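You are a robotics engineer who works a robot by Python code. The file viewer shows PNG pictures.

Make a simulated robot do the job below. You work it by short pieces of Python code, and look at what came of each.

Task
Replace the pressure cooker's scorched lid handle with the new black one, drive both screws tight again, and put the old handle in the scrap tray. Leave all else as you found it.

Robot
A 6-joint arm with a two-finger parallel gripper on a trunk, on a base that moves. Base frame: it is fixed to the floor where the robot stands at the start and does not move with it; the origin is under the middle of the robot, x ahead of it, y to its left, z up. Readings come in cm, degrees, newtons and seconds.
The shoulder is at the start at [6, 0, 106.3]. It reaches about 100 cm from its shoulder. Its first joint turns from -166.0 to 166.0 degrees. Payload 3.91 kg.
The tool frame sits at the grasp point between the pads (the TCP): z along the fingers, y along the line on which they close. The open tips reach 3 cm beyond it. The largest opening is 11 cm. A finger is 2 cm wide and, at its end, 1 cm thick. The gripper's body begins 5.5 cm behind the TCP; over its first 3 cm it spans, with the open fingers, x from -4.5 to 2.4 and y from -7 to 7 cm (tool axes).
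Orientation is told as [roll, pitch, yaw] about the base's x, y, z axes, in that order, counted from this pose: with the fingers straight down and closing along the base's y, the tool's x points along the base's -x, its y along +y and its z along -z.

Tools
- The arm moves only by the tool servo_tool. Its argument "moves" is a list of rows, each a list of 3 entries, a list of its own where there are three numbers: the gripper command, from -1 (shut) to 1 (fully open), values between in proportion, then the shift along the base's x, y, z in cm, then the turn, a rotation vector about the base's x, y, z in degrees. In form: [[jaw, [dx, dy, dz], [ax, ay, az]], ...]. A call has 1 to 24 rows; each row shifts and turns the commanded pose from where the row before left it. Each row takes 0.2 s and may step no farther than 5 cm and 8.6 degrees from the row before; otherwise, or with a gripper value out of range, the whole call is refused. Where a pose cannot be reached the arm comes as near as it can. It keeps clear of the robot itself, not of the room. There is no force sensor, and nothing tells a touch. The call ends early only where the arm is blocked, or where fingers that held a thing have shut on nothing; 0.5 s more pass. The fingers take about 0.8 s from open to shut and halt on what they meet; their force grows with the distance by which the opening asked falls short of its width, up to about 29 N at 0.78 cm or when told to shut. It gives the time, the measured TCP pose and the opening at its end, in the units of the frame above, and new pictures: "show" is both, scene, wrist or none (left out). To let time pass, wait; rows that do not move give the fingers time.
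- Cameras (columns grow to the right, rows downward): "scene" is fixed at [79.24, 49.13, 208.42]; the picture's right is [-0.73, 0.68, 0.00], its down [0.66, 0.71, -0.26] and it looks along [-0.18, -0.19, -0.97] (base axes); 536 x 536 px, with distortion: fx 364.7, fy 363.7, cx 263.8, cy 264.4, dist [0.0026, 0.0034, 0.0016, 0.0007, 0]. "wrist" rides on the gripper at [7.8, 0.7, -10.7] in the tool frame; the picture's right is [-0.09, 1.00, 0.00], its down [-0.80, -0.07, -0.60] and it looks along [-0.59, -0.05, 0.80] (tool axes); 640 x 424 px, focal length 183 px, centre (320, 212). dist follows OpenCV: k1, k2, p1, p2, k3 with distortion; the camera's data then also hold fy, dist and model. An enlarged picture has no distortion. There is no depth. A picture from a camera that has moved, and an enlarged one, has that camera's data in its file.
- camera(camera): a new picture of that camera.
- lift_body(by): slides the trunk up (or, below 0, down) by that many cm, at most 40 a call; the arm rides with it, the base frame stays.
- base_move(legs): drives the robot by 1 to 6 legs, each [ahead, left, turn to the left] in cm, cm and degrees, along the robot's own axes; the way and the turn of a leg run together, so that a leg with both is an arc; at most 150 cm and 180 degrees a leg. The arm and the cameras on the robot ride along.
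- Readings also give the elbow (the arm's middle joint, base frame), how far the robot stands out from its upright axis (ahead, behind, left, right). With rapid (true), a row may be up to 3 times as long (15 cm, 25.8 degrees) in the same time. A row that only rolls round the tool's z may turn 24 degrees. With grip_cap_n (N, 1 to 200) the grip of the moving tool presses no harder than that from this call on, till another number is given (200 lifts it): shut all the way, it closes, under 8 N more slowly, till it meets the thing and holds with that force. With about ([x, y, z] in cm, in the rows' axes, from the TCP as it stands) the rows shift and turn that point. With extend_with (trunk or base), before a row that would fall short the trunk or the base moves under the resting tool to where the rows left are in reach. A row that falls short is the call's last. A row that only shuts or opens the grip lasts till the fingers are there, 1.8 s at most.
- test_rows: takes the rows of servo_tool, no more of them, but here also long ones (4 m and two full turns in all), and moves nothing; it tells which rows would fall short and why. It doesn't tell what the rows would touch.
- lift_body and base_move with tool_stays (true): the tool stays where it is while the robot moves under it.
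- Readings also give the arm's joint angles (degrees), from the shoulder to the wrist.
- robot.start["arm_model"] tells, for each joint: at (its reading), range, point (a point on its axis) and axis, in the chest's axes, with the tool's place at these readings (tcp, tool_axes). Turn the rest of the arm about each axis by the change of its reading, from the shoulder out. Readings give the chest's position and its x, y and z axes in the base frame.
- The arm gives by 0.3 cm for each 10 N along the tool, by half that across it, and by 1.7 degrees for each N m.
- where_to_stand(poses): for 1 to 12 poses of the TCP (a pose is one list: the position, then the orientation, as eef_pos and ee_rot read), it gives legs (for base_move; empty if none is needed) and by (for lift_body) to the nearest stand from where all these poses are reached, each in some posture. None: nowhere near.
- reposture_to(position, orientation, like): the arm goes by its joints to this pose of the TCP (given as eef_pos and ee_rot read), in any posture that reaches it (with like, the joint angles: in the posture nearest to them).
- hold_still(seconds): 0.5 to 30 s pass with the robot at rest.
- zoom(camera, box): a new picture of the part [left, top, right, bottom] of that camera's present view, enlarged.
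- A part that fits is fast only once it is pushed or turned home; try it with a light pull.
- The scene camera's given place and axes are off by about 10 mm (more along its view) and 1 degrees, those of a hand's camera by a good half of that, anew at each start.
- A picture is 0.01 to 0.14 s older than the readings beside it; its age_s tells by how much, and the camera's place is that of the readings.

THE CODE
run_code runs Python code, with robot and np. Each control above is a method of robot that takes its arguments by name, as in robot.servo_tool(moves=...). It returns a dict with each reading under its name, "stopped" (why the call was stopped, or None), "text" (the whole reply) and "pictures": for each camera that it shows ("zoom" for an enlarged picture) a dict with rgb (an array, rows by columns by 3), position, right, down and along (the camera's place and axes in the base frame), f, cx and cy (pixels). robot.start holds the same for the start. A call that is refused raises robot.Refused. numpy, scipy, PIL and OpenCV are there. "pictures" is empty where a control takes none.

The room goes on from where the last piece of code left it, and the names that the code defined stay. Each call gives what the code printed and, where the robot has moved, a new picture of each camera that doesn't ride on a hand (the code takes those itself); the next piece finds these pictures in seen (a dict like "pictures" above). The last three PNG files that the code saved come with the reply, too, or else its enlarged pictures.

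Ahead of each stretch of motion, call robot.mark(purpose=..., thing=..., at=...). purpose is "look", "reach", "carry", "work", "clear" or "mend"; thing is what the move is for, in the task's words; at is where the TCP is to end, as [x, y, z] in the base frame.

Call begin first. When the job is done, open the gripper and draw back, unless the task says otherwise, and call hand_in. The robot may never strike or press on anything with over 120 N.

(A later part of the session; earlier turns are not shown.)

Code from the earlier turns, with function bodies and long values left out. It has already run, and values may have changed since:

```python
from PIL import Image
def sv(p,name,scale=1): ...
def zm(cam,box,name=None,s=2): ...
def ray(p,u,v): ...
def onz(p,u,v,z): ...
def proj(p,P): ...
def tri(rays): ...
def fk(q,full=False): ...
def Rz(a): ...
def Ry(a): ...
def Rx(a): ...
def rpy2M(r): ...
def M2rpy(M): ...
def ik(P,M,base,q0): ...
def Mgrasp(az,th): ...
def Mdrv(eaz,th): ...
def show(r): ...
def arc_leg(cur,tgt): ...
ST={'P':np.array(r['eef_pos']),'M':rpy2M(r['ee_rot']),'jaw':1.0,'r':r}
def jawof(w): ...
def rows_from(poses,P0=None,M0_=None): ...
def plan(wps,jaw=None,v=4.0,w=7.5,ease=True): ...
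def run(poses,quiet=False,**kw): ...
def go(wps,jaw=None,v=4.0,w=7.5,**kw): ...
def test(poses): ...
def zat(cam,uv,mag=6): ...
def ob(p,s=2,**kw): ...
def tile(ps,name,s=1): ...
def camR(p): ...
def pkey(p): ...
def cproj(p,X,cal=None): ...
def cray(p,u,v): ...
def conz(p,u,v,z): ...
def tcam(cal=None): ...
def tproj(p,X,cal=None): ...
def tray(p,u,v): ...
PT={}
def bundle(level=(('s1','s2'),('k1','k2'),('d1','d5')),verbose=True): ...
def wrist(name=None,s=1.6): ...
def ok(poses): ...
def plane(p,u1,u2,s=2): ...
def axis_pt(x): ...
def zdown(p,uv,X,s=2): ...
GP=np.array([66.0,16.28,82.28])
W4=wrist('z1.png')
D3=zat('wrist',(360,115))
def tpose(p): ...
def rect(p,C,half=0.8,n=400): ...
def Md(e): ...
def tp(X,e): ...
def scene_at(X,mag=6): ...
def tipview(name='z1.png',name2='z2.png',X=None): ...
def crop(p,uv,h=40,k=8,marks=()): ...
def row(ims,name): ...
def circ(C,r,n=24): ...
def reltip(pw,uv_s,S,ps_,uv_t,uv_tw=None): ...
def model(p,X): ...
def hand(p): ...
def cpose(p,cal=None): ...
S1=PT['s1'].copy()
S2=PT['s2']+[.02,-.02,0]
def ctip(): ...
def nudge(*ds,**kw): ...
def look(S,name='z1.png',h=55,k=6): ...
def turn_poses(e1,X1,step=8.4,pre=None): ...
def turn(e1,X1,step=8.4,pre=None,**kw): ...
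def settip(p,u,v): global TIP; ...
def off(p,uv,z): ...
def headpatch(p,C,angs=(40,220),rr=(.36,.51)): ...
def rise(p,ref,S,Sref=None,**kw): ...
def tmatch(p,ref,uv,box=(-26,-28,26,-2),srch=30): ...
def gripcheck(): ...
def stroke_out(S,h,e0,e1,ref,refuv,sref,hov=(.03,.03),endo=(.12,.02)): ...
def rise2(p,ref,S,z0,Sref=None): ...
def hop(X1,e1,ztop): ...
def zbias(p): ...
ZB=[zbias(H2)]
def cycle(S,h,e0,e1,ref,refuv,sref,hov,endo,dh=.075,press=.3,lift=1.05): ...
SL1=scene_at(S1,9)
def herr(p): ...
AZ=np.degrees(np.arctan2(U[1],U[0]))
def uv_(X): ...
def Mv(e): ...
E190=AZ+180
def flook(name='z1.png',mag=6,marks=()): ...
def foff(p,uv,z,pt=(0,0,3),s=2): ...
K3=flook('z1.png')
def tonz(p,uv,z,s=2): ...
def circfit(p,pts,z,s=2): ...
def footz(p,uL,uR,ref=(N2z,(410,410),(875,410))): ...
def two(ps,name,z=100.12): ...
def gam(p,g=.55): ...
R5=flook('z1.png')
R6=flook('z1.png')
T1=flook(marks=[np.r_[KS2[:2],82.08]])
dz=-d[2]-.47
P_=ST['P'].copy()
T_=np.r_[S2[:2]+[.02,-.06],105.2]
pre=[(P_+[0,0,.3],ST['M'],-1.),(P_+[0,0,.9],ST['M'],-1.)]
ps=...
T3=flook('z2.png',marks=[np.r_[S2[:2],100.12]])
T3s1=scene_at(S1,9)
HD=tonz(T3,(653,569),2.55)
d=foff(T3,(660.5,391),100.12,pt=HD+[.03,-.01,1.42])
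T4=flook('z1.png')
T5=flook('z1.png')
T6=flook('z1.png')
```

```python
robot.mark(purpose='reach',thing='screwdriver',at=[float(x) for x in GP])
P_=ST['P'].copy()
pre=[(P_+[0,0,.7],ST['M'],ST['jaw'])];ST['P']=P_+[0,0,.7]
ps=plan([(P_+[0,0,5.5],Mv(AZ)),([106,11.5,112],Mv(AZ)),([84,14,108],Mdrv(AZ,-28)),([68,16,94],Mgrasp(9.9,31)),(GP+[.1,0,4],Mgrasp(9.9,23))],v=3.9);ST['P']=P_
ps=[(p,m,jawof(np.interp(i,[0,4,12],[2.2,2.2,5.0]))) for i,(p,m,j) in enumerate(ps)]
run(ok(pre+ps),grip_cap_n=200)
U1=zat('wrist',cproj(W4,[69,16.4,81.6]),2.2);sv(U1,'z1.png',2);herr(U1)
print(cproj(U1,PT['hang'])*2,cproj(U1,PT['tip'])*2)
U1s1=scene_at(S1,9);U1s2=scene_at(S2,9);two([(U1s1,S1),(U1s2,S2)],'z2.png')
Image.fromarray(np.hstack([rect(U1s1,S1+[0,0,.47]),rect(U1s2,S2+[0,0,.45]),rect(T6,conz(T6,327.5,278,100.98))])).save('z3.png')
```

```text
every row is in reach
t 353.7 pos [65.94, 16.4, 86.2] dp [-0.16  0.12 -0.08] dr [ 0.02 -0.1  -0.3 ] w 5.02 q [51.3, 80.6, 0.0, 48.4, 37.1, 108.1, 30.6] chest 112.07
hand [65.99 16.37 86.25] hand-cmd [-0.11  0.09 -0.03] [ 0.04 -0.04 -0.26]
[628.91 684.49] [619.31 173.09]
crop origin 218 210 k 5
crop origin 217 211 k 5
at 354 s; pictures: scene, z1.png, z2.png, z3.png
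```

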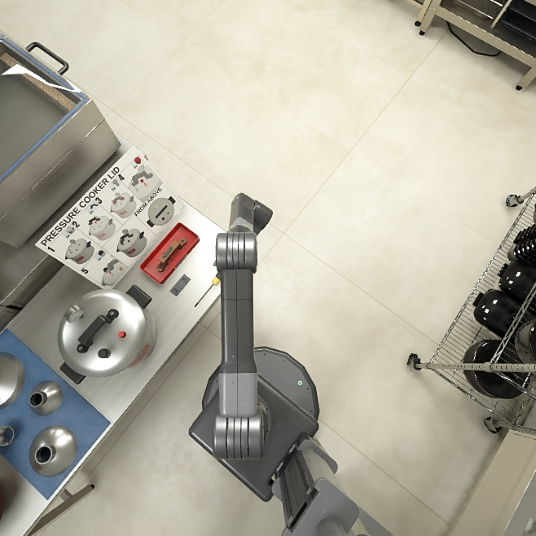

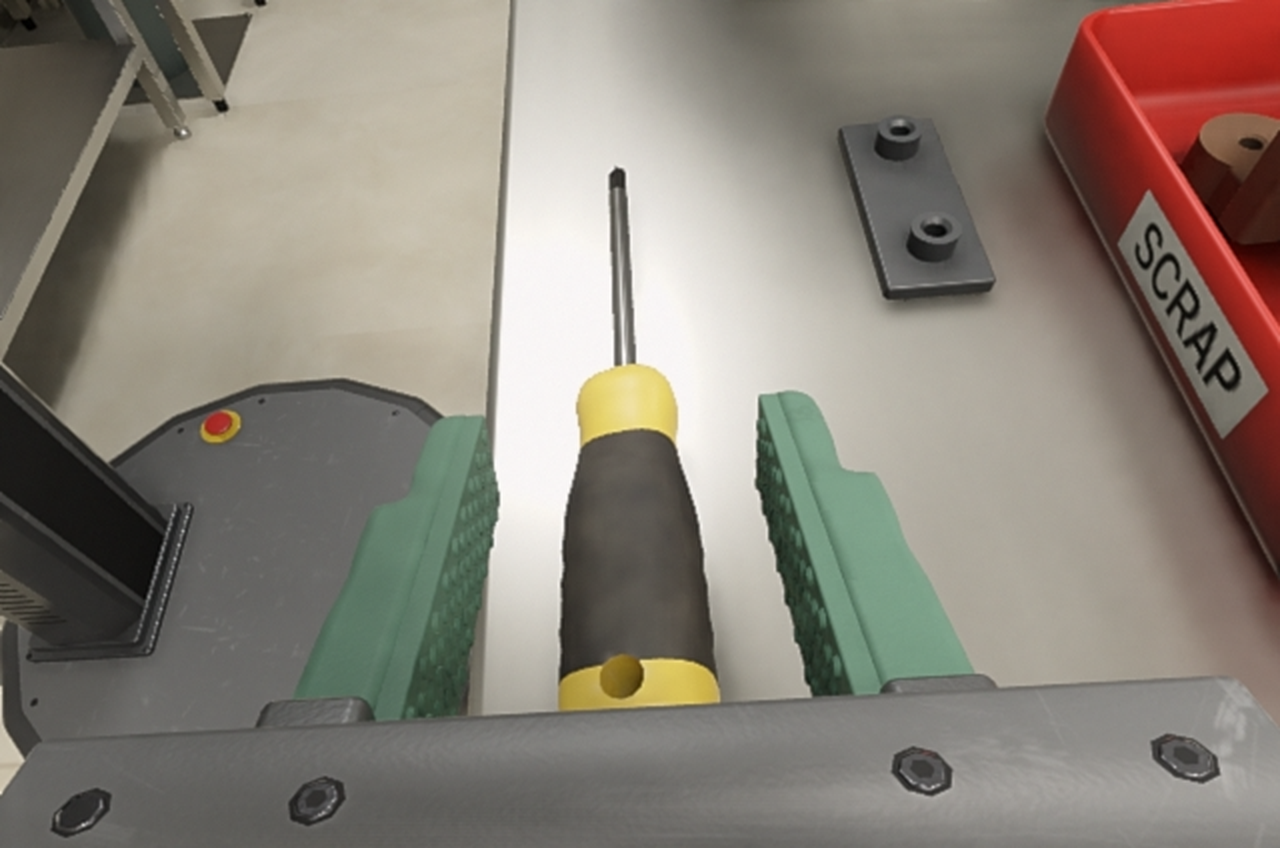

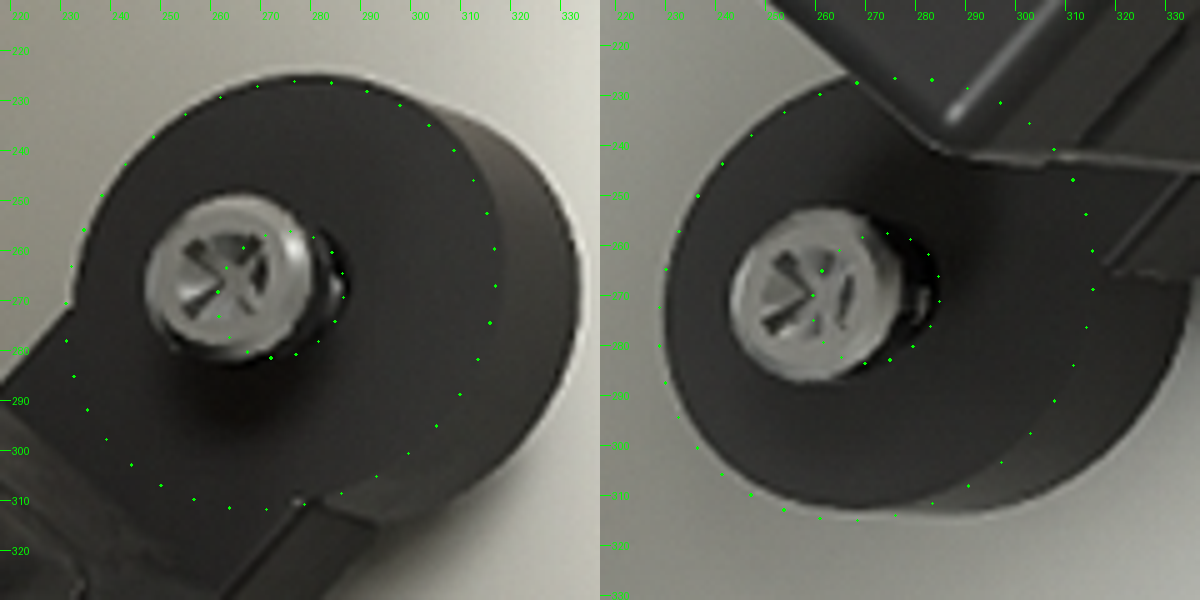

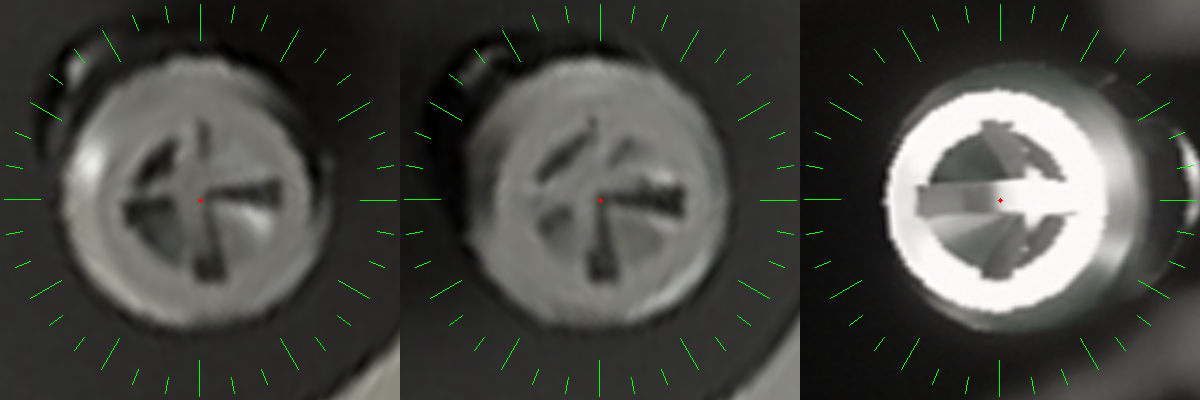

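```python
hang2=conz(U1,621/2,676/2,PT['hang'][2]);print(hang2-PT['hang'])
GP2=GP+[.25,.03,0]
go([(GP2,Mgrasp(9.9,22))],v=2.0)
run([(ST['P'],ST['M'],-1.0)])
U2=zat('wrist',(319,108));herr(U2);U2b=zat('wrist',(360,115));U2g=gripcheck()
row([crop(U2,(316,190),55,6),crop(D3,(316-248,190-42),55,6)],'z1.png');print(U2['cx'],D3['cx'],U2['cy'],D3['cy'])
U2s=scene_at(PT['tip'],9);row([crop(U2s,cproj(U2s,PT['band']),55,6,marks=[(cproj(U2s,PT['tip']),'red'),(cproj(U2s,PT['band']),'red')])],'z2.png')
print(tmatch(U2b,D3,(571,208),box=(-45,-30,45,50),srch=18),tmatch(U2b,D3,(507,75),box=(-45,-30,45,50),srch=18))
```

```text
[0.15 0.17 0.  ]
t 354.9 pos [66.3, 16.33, 81.99] dp [ 0.05  0.02 -0.29] dr [-0.07  0.19 -0.29] w 5.02 q [51.3, 85.7, 0.0, 45.1, 37.2, 107.5, 29.5] chest 112.07
t 355.9 pos [66.13, 16.4, 82.11] dp [-0.12  0.09 -0.17] dr [ 0.13  0.12 -0.23] w 3.29 q [51.3, 85.9, 0.0, 44.8, 37.2, 107.7, 29.8] chest 112.07
hand [66.13 16.43 82.13] hand-cmd [-0.12  0.12 -0.15] [ 0.16  0.11 -0.19]
collar, butt shift px [(array([ 0.8, -3.2]), 0.98), (array([-0.7 ,  0.05]), 0.98)]
crop origin 261 135 k 6
crop origin 13 93 k 6
326.0 78.5 839.9 797.7
crop origin 238 180 k 6
(array([586.75, 203.  ]), 0.9923440217971802) (array([521.,  68.]), 0.9910234808921814)
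at 356 s; pictures: scene, z1.png, z2.png
```

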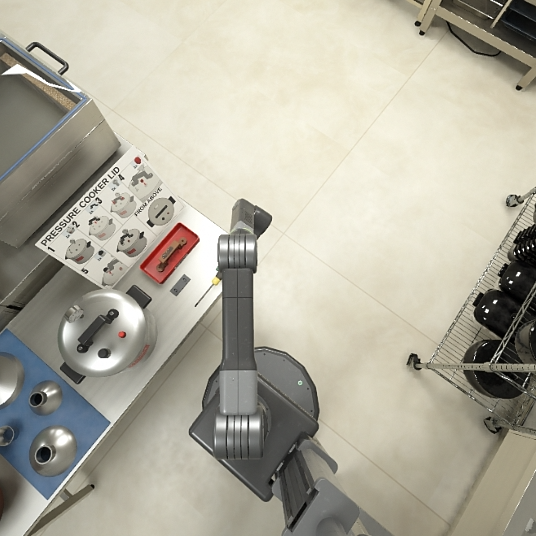

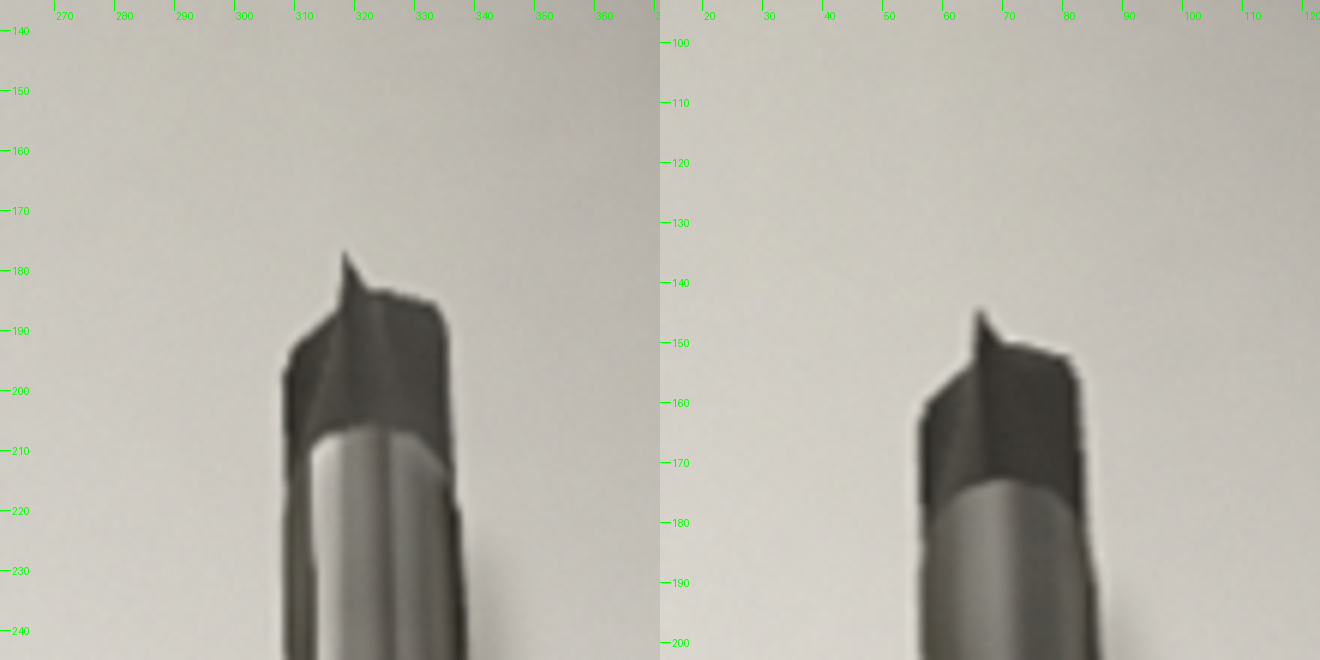

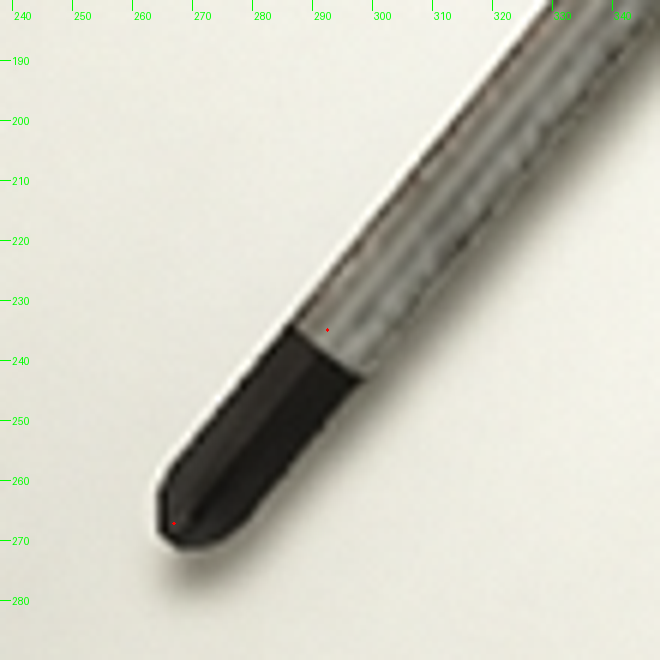

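```python
o,dd=tray(U2,321.3,186.2);TIP=o+dd*27.68;TH=17.9;print(TIP)
robot.mark(purpose='carry',thing='screwdriver to the first screw',at=[float(x) for x in tp(S1+[0,0,.4],264)[0]])
ps=plan([([67.5,16.4,91],Mgrasp(9.9,28)),([82,14.5,113],Mdrv(20,-42)),tp([97.5,13,106],70),tp([100,10.5,105.5],160),tp(S1+[0,0,3],235),tp(S1+[.2,-.03,1.25],264)],w=8.2)
print(np.array([p+m@TIP for p,m,j in ps])[::3])
run(ok(ps));ST['e']=264
V0,V0s=look(S1)
```

```text
[ 5.15  0.04 17.16]
[[ 83.89  19.37  81.79]
 [ 85.7   19.68  90.18]
 [ 91.5   19.77  98.87]
 [ 96.71  19.8  103.78]
 [ 98.61  19.4  104.57]
 [ 99.18  16.94 105.5 ]
 [ 97.59  12.96 106.  ]
 [ 98.52  12.29 105.95]
 [ 99.14  11.52 105.81]
 [ 99.67  10.81 105.62]
 [100.34  10.24 105.35]
 [101.12   9.65 104.82]
 [101.77   9.21 104.03]
 [102.1    9.11 102.96]
 [102.18   9.1  101.79]]
every row is in reach
t 361.5 pos [98.4, 12.69, 123.61] dp [-0.04  0.03 -0.25] dr [ 0.02 -0.19 -0.24] w 3.29 q [-5.4, 11.8, 0.0, 90.1, -2.7, 60.4, 9.3] chest 111.98
t 366.2 pos [102.2, 8.79, 119.41] dp [ 0.02  0.07 -0.29] dr [0.36 0.54 0.09] w 3.29 q [-5.1, 34.7, 0.0, 64.3, 5.9, 98.1, -159.5] chest 112.13
hand-cmd [-0.06  0.16 -0.29] [0.3  0.47 0.11] tip est - S [-0.01  0.22  0.96] tip cmd - S [ 0.2  -0.03  1.25]
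crop origin 261 135 k 6
crop origin 214 212 k 6
at 366 s; pictures: scene, z1.png
```

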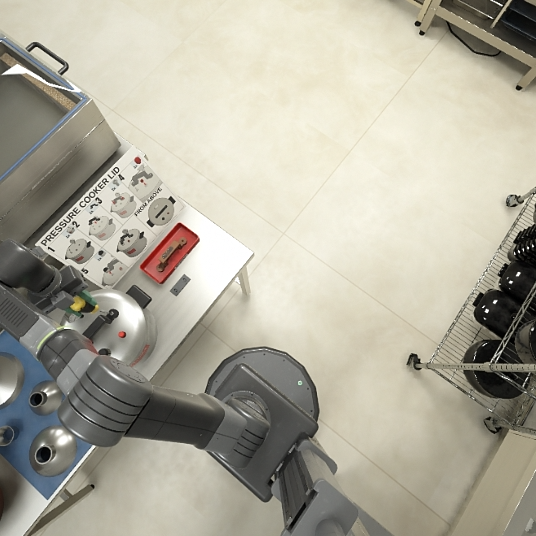

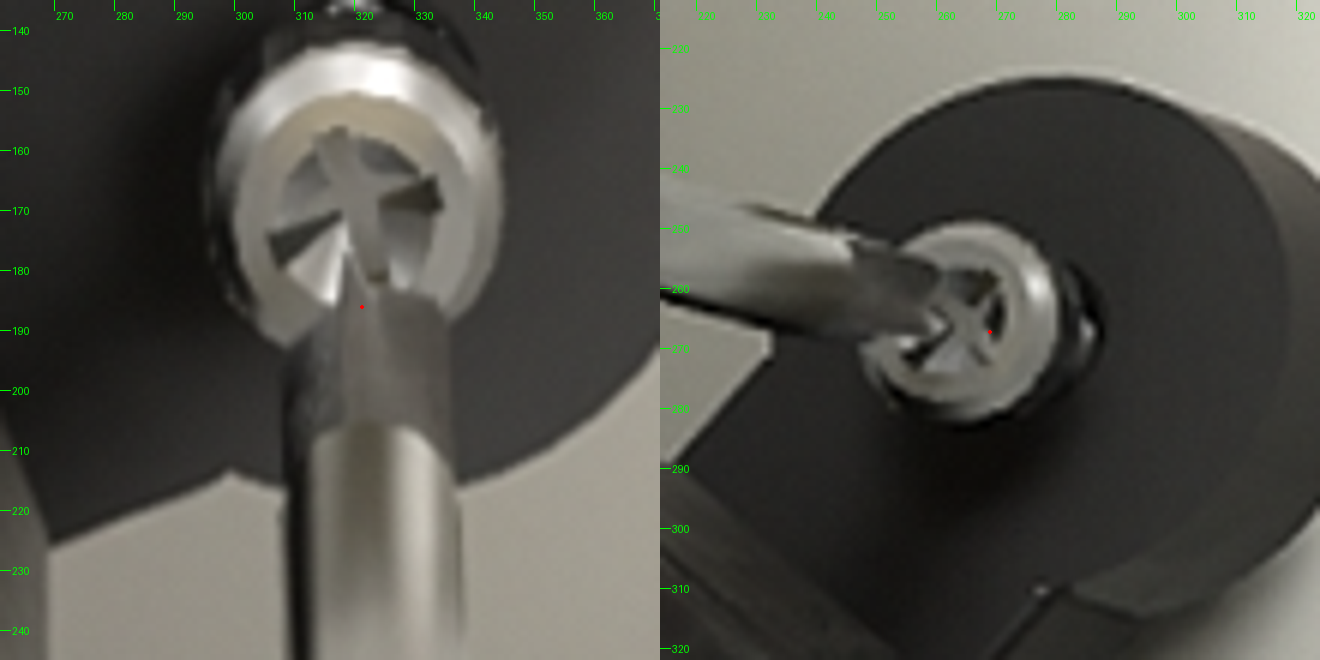

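```python
VUV=(320.5,171.5)
def drive(S,h,e0,e1,ref,refuv,sref,Sref,hov,endo,press=.3,lift=1.05,dh=None):
    dh=(e1-e0)/3600 if dh is None else dh
    if ST['e']!=e0: turn(e0,S+[hov[0],hov[1],h+.45-ZB[-1]],quiet=True)
    p,s=look(S,'z1.png');uv,sc=tmatch(p,ref,refuv,box=(-22,-27,22,-2));print('screw px',uv,sc)
    d=off(p,uv,S[2]+h);ZB.append(zbias(p))
    if sc<.65 or np.linalg.norm(d[:2])>.4: raise RuntimeError('check')
    dz=-d[2]-.12-press;z1=ctip()[2]+dz+dh
    turn(e1,np.r_[S[:2]+endo,z1],pre=[[-d[0]*.9,-d[1]*.9,dz*.3],[0,0,dz*.4],[0,0,dz*.3]],quiet=True)
    p2,s2=look(S,'z2.png');r2=rise2(s2,sref,S,h+dh,Sref);print('HEIGHT',r2)
    out=dict(p=p,s=s,p2=p2,s2=s2,h=r2[0][0])
    if lift:
        nudge([0,0,lift*.45],[0,0,lift*.55],quiet=True)
        p3,s3=look(S,'z3.png');ZB.append(zbias(p3));print('free',rise2(s3,sref,S,h+dh,Sref),'ZB',np.round(ZB[-2:],2));out.update(p3=p3,s3=s3)
    return out
robot.mark(purpose='work',thing='first screw: drive in',at=[float(x) for x in tp(S1,-6)[0]])
D_=[drive(S1,.47,264,-6,V0,VUV,U1s1,S1+[0,0,.47],(.2,-.03),(.08,.0))]
```

```text
hand-cmd [-0.06  0.16 -0.29] [0.3  0.47 0.11] tip est - S [-0.01  0.22  0.96] tip cmd - S [ 0.2  -0.03  1.25]
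crop origin 261 135 k 6
crop origin 214 212 k 6
screw px [320.5 171.5] 0.9993155002593994
tip - target [0.01 0.08 0.49] target [101.96   9.26 101.01]
every row is in reach
hand-cmd [-0.03  0.03 -0.01] [-0.2   0.34  0.01] tip est - S [-0.06 -0.04  0.25] tip cmd - S [0.08 0.   0.27]
crop origin 261 135 k 6
crop origin 214 212 k 6
HEIGHT ([0.405, 0.003], np.float64(0.951))
hand-cmd [-0.06  0.12 -0.32] [-0.09 -0.19  0.18] tip est - S [0.08 0.09 1.  ] tip cmd - S [0.08 0.   1.32]
crop origin 261 135 k 6
crop origin 214 212 k 6
free ([0.406, 0.001], np.float64(0.984)) ZB [-0.29 -0.32]
at 375 s; pictures: scene, z1.png, z2.png, z3.png
```

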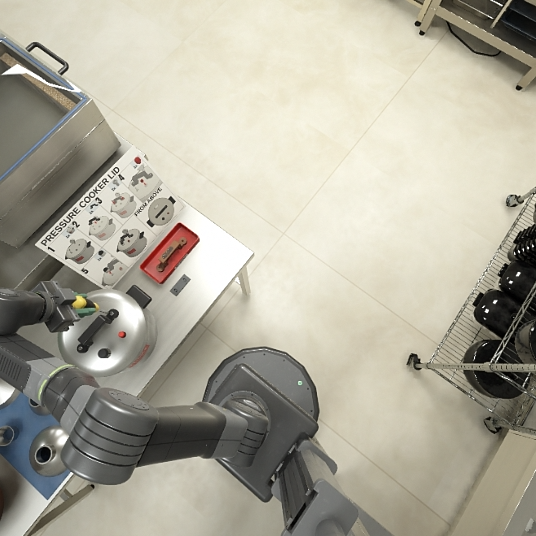

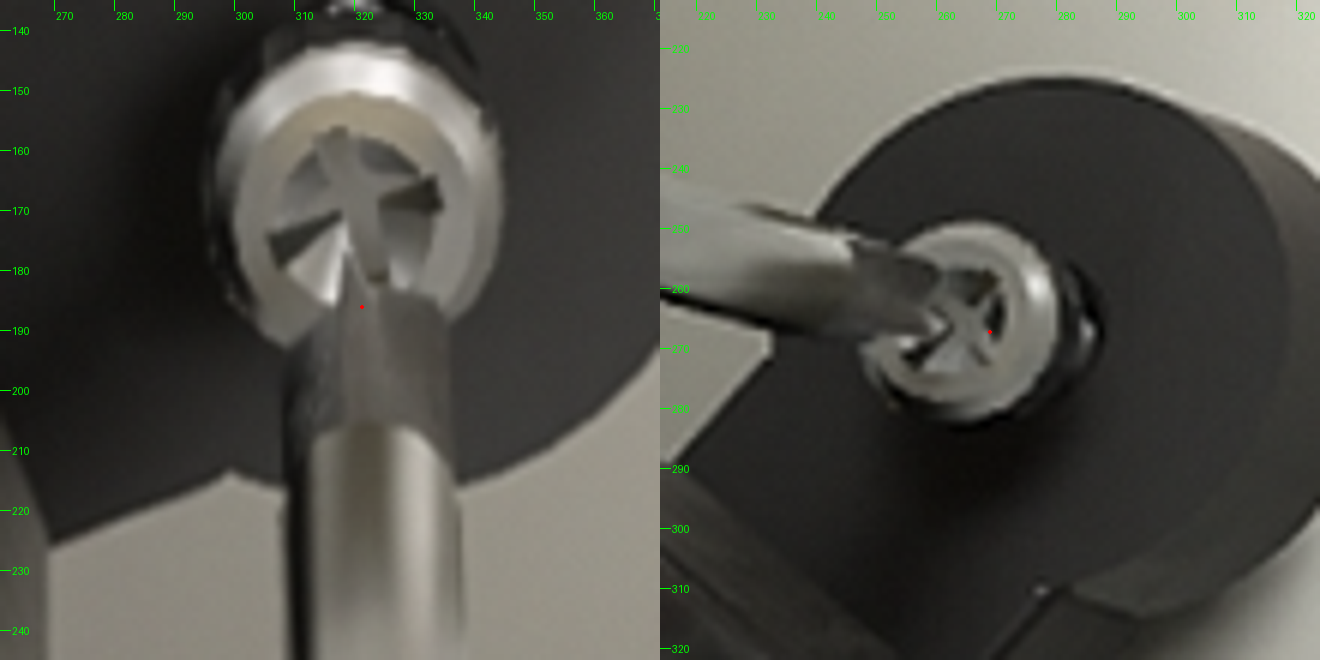

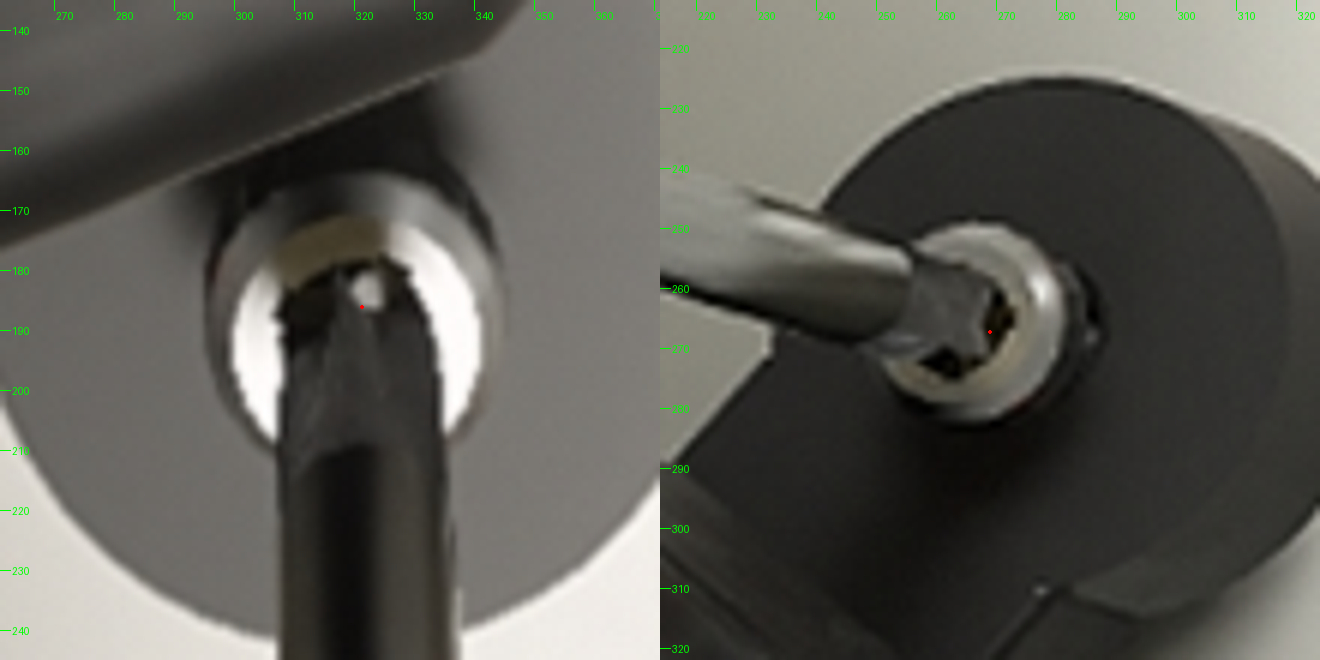

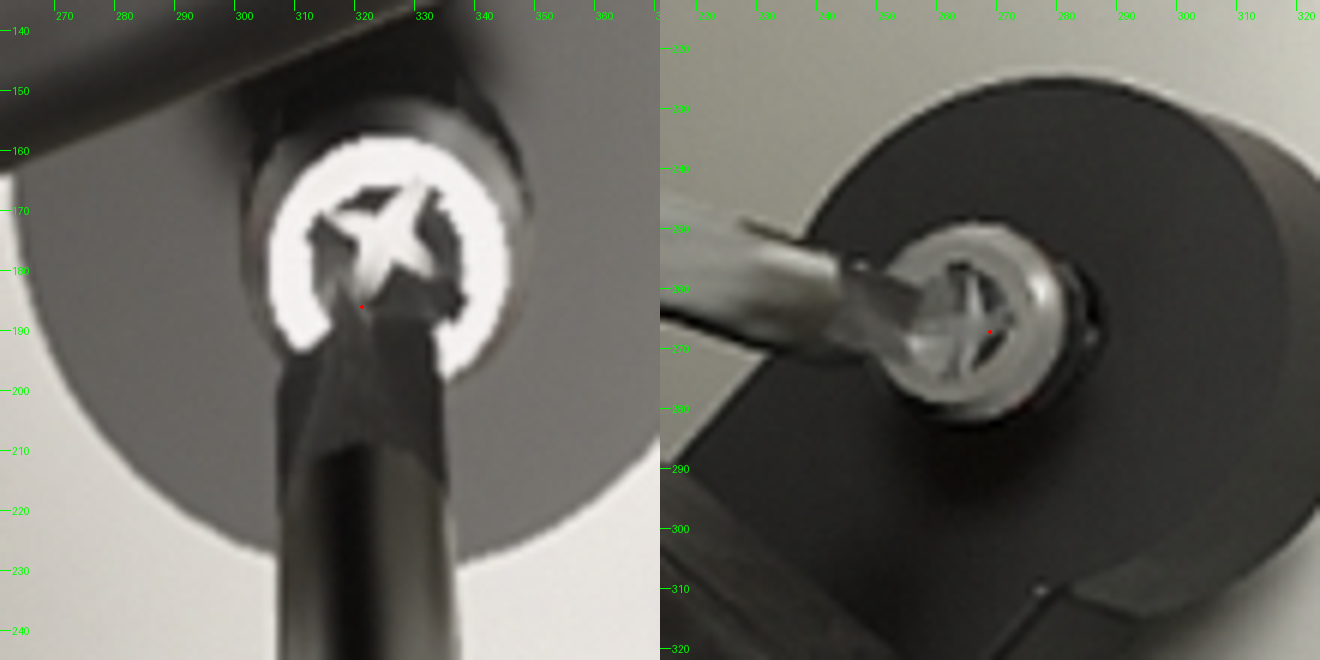

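```python
p3,s3=D_[-1]['p3'],D_[-1]['s3']
Image.fromarray(np.hstack([rect(p3,conz(p3,325.7,179.5,S1[2]+.405)),rect(s3,S1+[0,0,.405]),rect(D_[-1]['p2'],conz(D_[-1]['p2'],320.3,193,S1[2]+.405))])).save('z1.png')
g_=gripcheck();sv(g_,'z2.png',1.5)
```

```text
collar, butt shift px [(array([ 0.55, -3.2 ]), 0.92), (array([-0.45, -1.2 ]), 0.94)]
at 375 s; pictures: z1.png, z2.png
```

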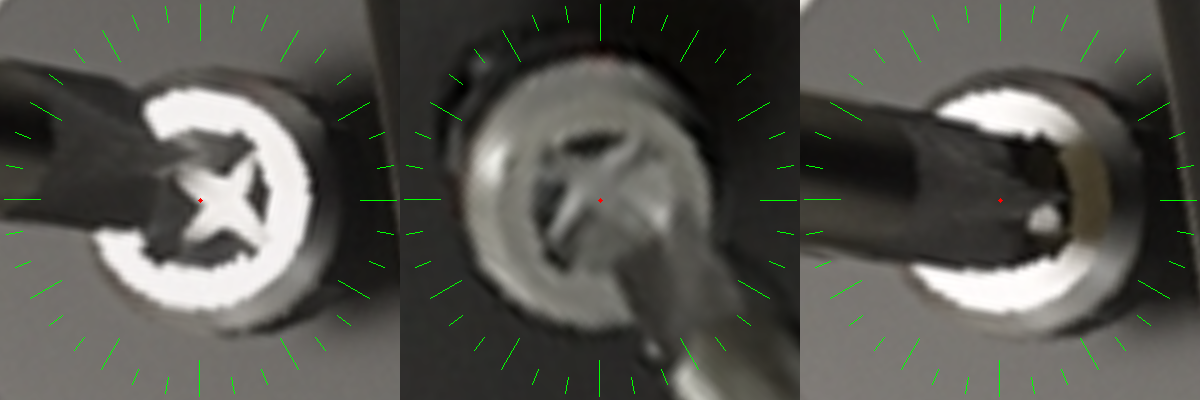

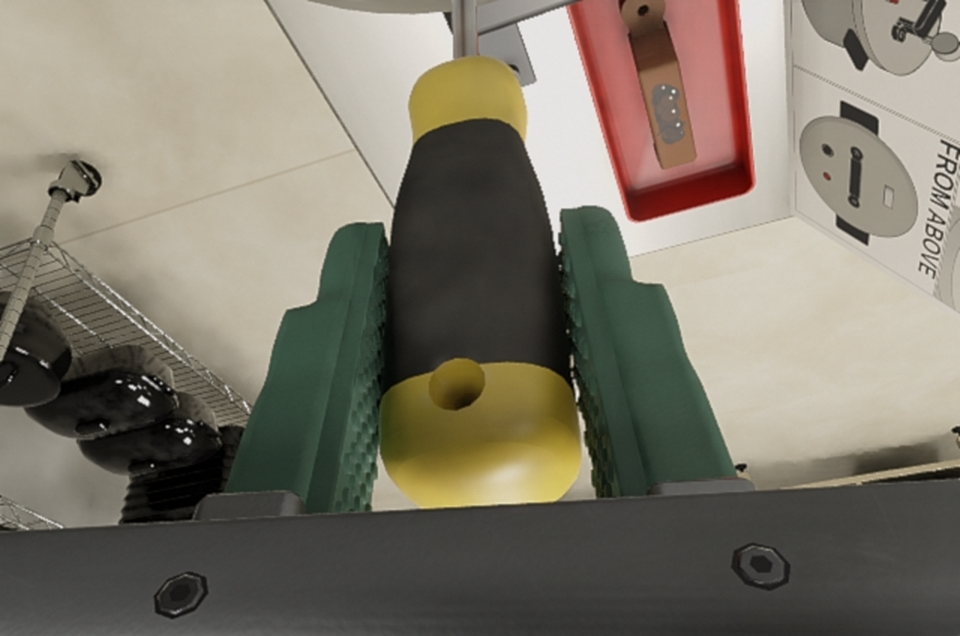

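```python
settip(V0,320.5,188.5)
turn(221,S1+[.18,-.1,.405+.45-ZB[-1]])
V1,V1s=look(S1)
```

```text
TIP [ 5.11  0.02 17.16]
every row is in reach
t 378.6 pos [101.9, 9.47, 119.65] dp [-0.03  0.01 -0.03] dr [ 0.07 -0.18  0.21] w 3.29 q [-6.6, 18.5, 0.0, 88.1, 2.4, 55.5, -6.6] chest 112.03
t 381.8 pos [101.9, 8.79, 119.48] dp [ 0.03  0.04 -0.12] dr [ 0.22  0.19 -0.11] w 3.29 q [-0.7, 31.2, 0.0, 68.2, 15.1, 90.2, -121.8] chest 112.03
hand-cmd [-0.06  0.21 -0.17] [ 0.21  0.26 -0.12] tip est - S [0.04 0.18 1.  ] tip cmd - S [ 0.18 -0.1   1.17]
crop origin 261 135 k 6
crop origin 214 212 k 6
at 382 s; pictures: scene, z1.png
```

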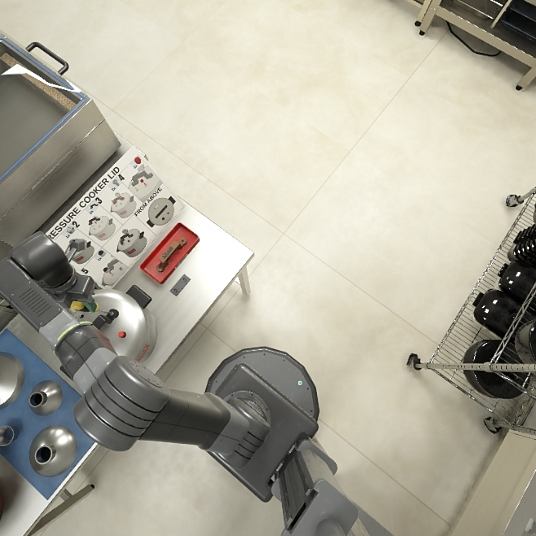

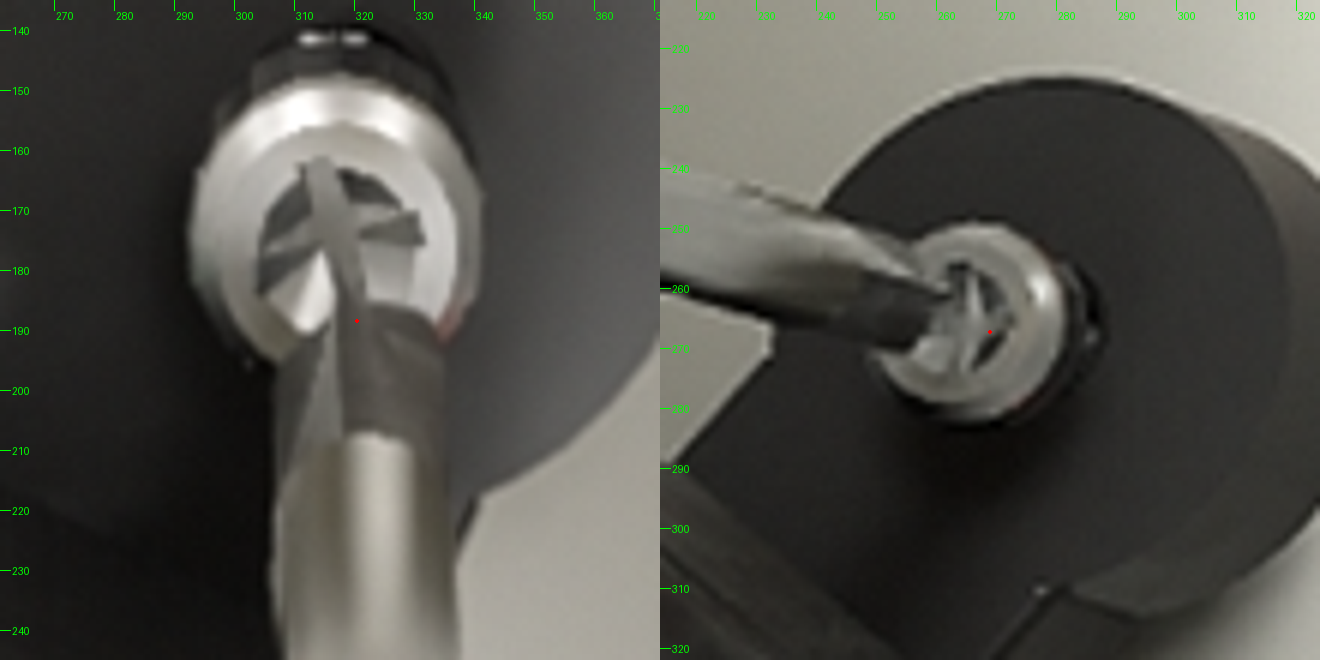

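```python
settip(V1,320.2,187.3);VUV1=(317.5,177.0)
h=.405;d=off(V1,VUV1,S1[2]+h);dz=-d[2]-.17-.36;z0=ctip()[2]+dz
turn(86,np.r_[S1[:2]+[.1,-.05],z0-.04],pre=[[-d[0]*.9,-d[1]*.9,dz*.3],[0,0,dz*.4],[0,0,dz*.3]])
V2,V2s=look(S1,'z1.png')
turn(-49,np.r_[S1[:2]+[.08,0],z0-.075])
V3,V3s=look(S1,'z2.png');print(rise2(V3s,U1s1,S1,.33,S1+[0,0,.47]))
```

```text
TIP [ 5.14  0.01 17.16]
tip - target [-0.06  0.01  0.58] target [102.08   9.27 100.94]
every row is in reach
t 386.3 pos [102.03, 9.62, 118.59] dp [-0.07  0.16  0.14] dr [-0.9  -0.04  0.43] w 3.29 q [-10.6, 19.1, 0.0, 91.5, -9.2, 52.5, 28.3] chest 112.03
hand-cmd [0.01 0.12 0.14] [-0.81 -0.13  0.43] tip est - S [ 0.16 -0.18  0.16] tip cmd - S [ 0.1  -0.05  0.01]
crop origin 261 135 k 6
crop origin 214 212 k 6
every row is in reach
t 390.3 pos [102.34, 8.86, 118.46] dp [0.01 0.02 0.04] dr [-0.11  0.28  0.09] w 3.29 q [-10.4, 34.5, 0.0, 68.6, -6.6, 93.8, 159.4] chest 112.03
hand-cmd [-0.04  0.1   0.07] [-0.01  0.25  0.01] tip est - S [-0.04  0.09  0.05] tip cmd - S [ 0.08  0.   -0.03]
crop origin 261 135 k 6
crop origin 214 212 k 6
([0.331, 0.002], np.float64(0.936))
at 390 s; pictures: scene, z1.png, z2.png
```

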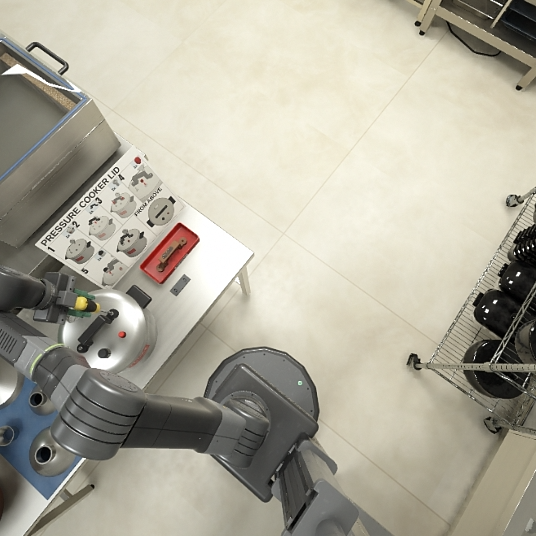

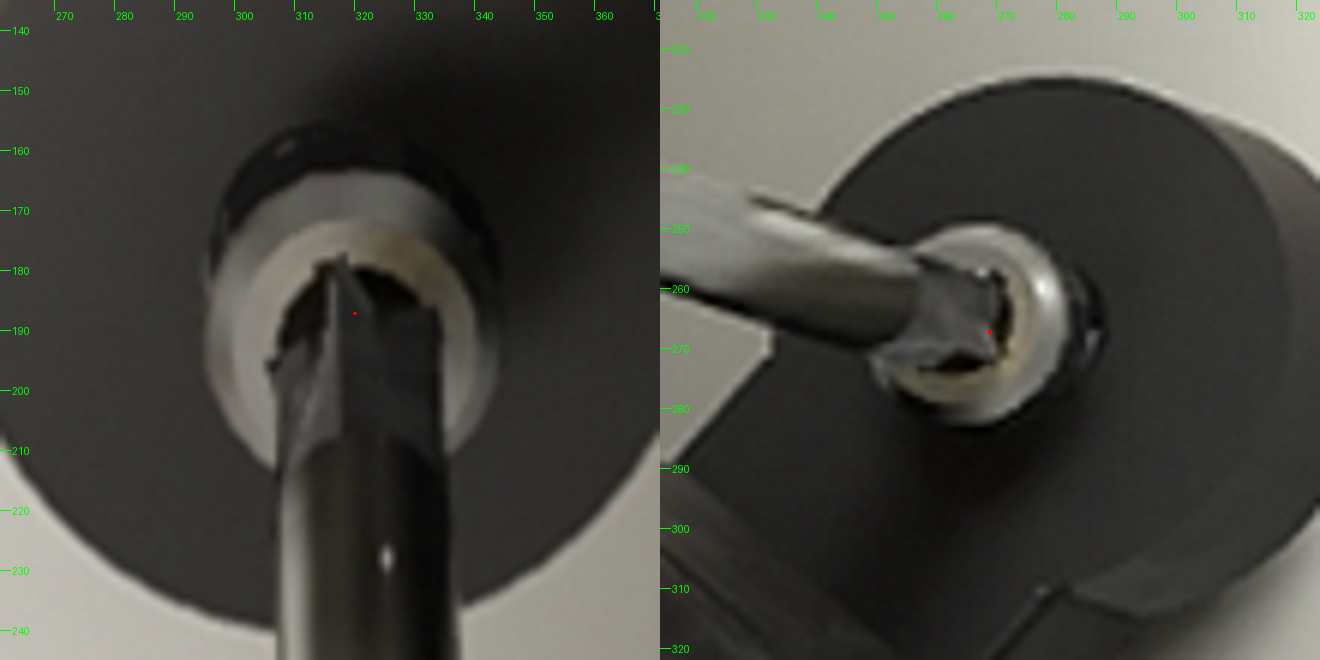

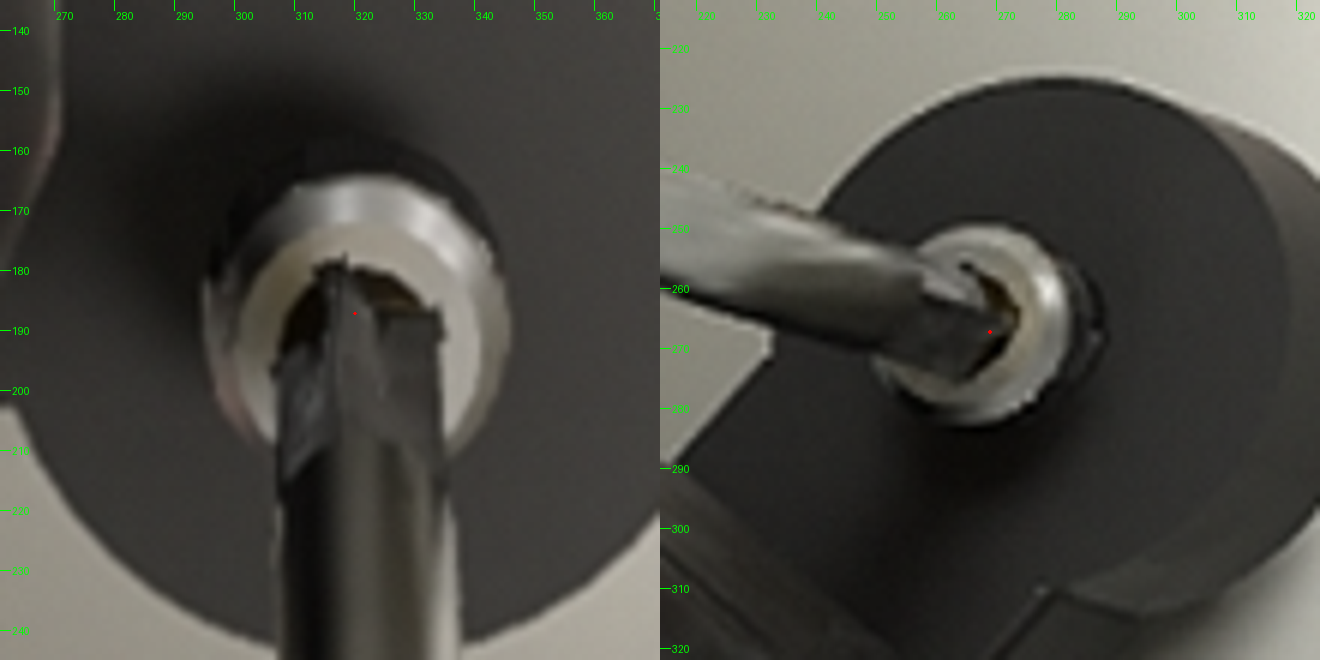

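```python
nudge([0,0,.5],[0,0,.6],quiet=True)
p,s=look(S1,'z3.png');ZB.append(zbias(p));settip(V3,320.2,188.5)
h=.33
for i in range(3):
    D_.append(drive(S1,h,221,-49,V1,VUV1,U1s1,S1+[0,0,.47],(.22,-.1),(.08,-.02),press=.44,lift=1.1))
    h-=.075
    if abs(D_[-1]['h']-h)>.025: break
```

```text
hand-cmd [-0.13  0.1  -0.2 ] [-0.08  0.26 -0.03] tip est - S [-0.13  0.08  0.88] tip cmd - S [0.08 0.   1.07]
crop origin 261 135 k 6
crop origin 214 212 k 6
TIP [ 5.11  0.01 17.16]
every row is in reach
hand-cmd [-0.09  0.1  -0.08] [0.63 0.11 0.22] tip est - S [0.1  0.19 0.9 ] tip cmd - S [ 0.22 -0.1   0.98]
crop origin 261 135 k 6
crop origin 214 212 k 6
screw px [316.5  175.75] 0.9819388389587402
tip - target [-0.03  0.06  0.57] target [102.11   9.26 100.87]
every row is in reach
hand-cmd [-0.18  0.    0.28] [0.3  0.26 0.52] tip est - S [-0.18  0.07  0.05] tip cmd - S [ 0.08 -0.02 -0.23]
crop origin 261 135 k 6
crop origin 214 212 k 6
HEIGHT ([0.252, -0.001], np.float64(0.93))
hand-cmd [-0.07 -0.04  0.17] [-0.23  0.35  0.15] tip est - S [-0.1  -0.13  1.04] tip cmd - S [ 0.08 -0.02  0.87]
crop origin 261 135 k 6
crop origin 214 212 k 6
free ([0.259, -0.001], np.float64(0.974)) ZB [-0.08  0.17]
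every row is in reach
hand-cmd [ 0.04  0.14 -0.05] [0.35 0.45 0.32] tip est - S [0.11 0.16 0.48] tip cmd - S [ 0.22 -0.1   0.53]
crop origin 261 135 k 6
crop origin 214 212 k 6
screw px [318.25 187.  ] 0.9459015727043152
tip - target [-0.07 -0.01  0.22] target [102.17   9.29 100.79]
every row is in reach
hand-cmd [0.02 0.09 0.3 ] [0.13 0.4  0.48] tip est - S [-0.03  0.11 -0.02] tip cmd - S [ 0.08 -0.02 -0.33]
crop origin 261 135 k 6
crop origin 214 212 k 6
HEIGHT ([0.182, -0.001], np.float64(0.933))
hand-cmd [-0.08  0.11  0.13] [0.07 0.4  0.11] tip est - S [-0.12  0.12  0.91] tip cmd - S [ 0.08 -0.02  0.77]
crop origin 261 135 k 6
crop origin 214 212 k 6
free ([0.182, -0.002], np.float64(0.972)) ZB [-0.05  0.13]
every row is in reach
hand-cmd [-0.01  0.07  0.17] [ 0.26  0.36 -0.06] tip est - S [0.1  0.05 0.67] tip cmd - S [ 0.22 -0.1   0.5 ]
crop origin 261 135 k 6
crop origin 214 212 k 6
screw px [318.5  179.75] 0.945098876953125
tip - target [-0.04 -0.    0.49] target [102.13   9.18 100.72]
every row is in reach
hand-cmd [-0.12  0.03  0.58] [0.25 0.32 0.6 ] tip est - S [-0.15  0.08 -0.05] tip cmd - S [ 0.08 -0.02 -0.63]
crop origin 261 135 k 6
crop origin 214 212 k 6
HEIGHT ([0.11, -0.001], np.float64(0.942))
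hand-cmd [-0.   -0.02  0.13] [0.13 0.36 0.45] tip est - S [-0.03 -0.    0.61] tip cmd - S [ 0.08 -0.02  0.47]
crop origin 261 135 k 6
crop origin 214 212 k 6
free ([0.111, -0.001], np.float64(0.96)) ZB [0.17 0.13]
at 440 s; pictures: scene, z1.png, z2.png, z3.png
```

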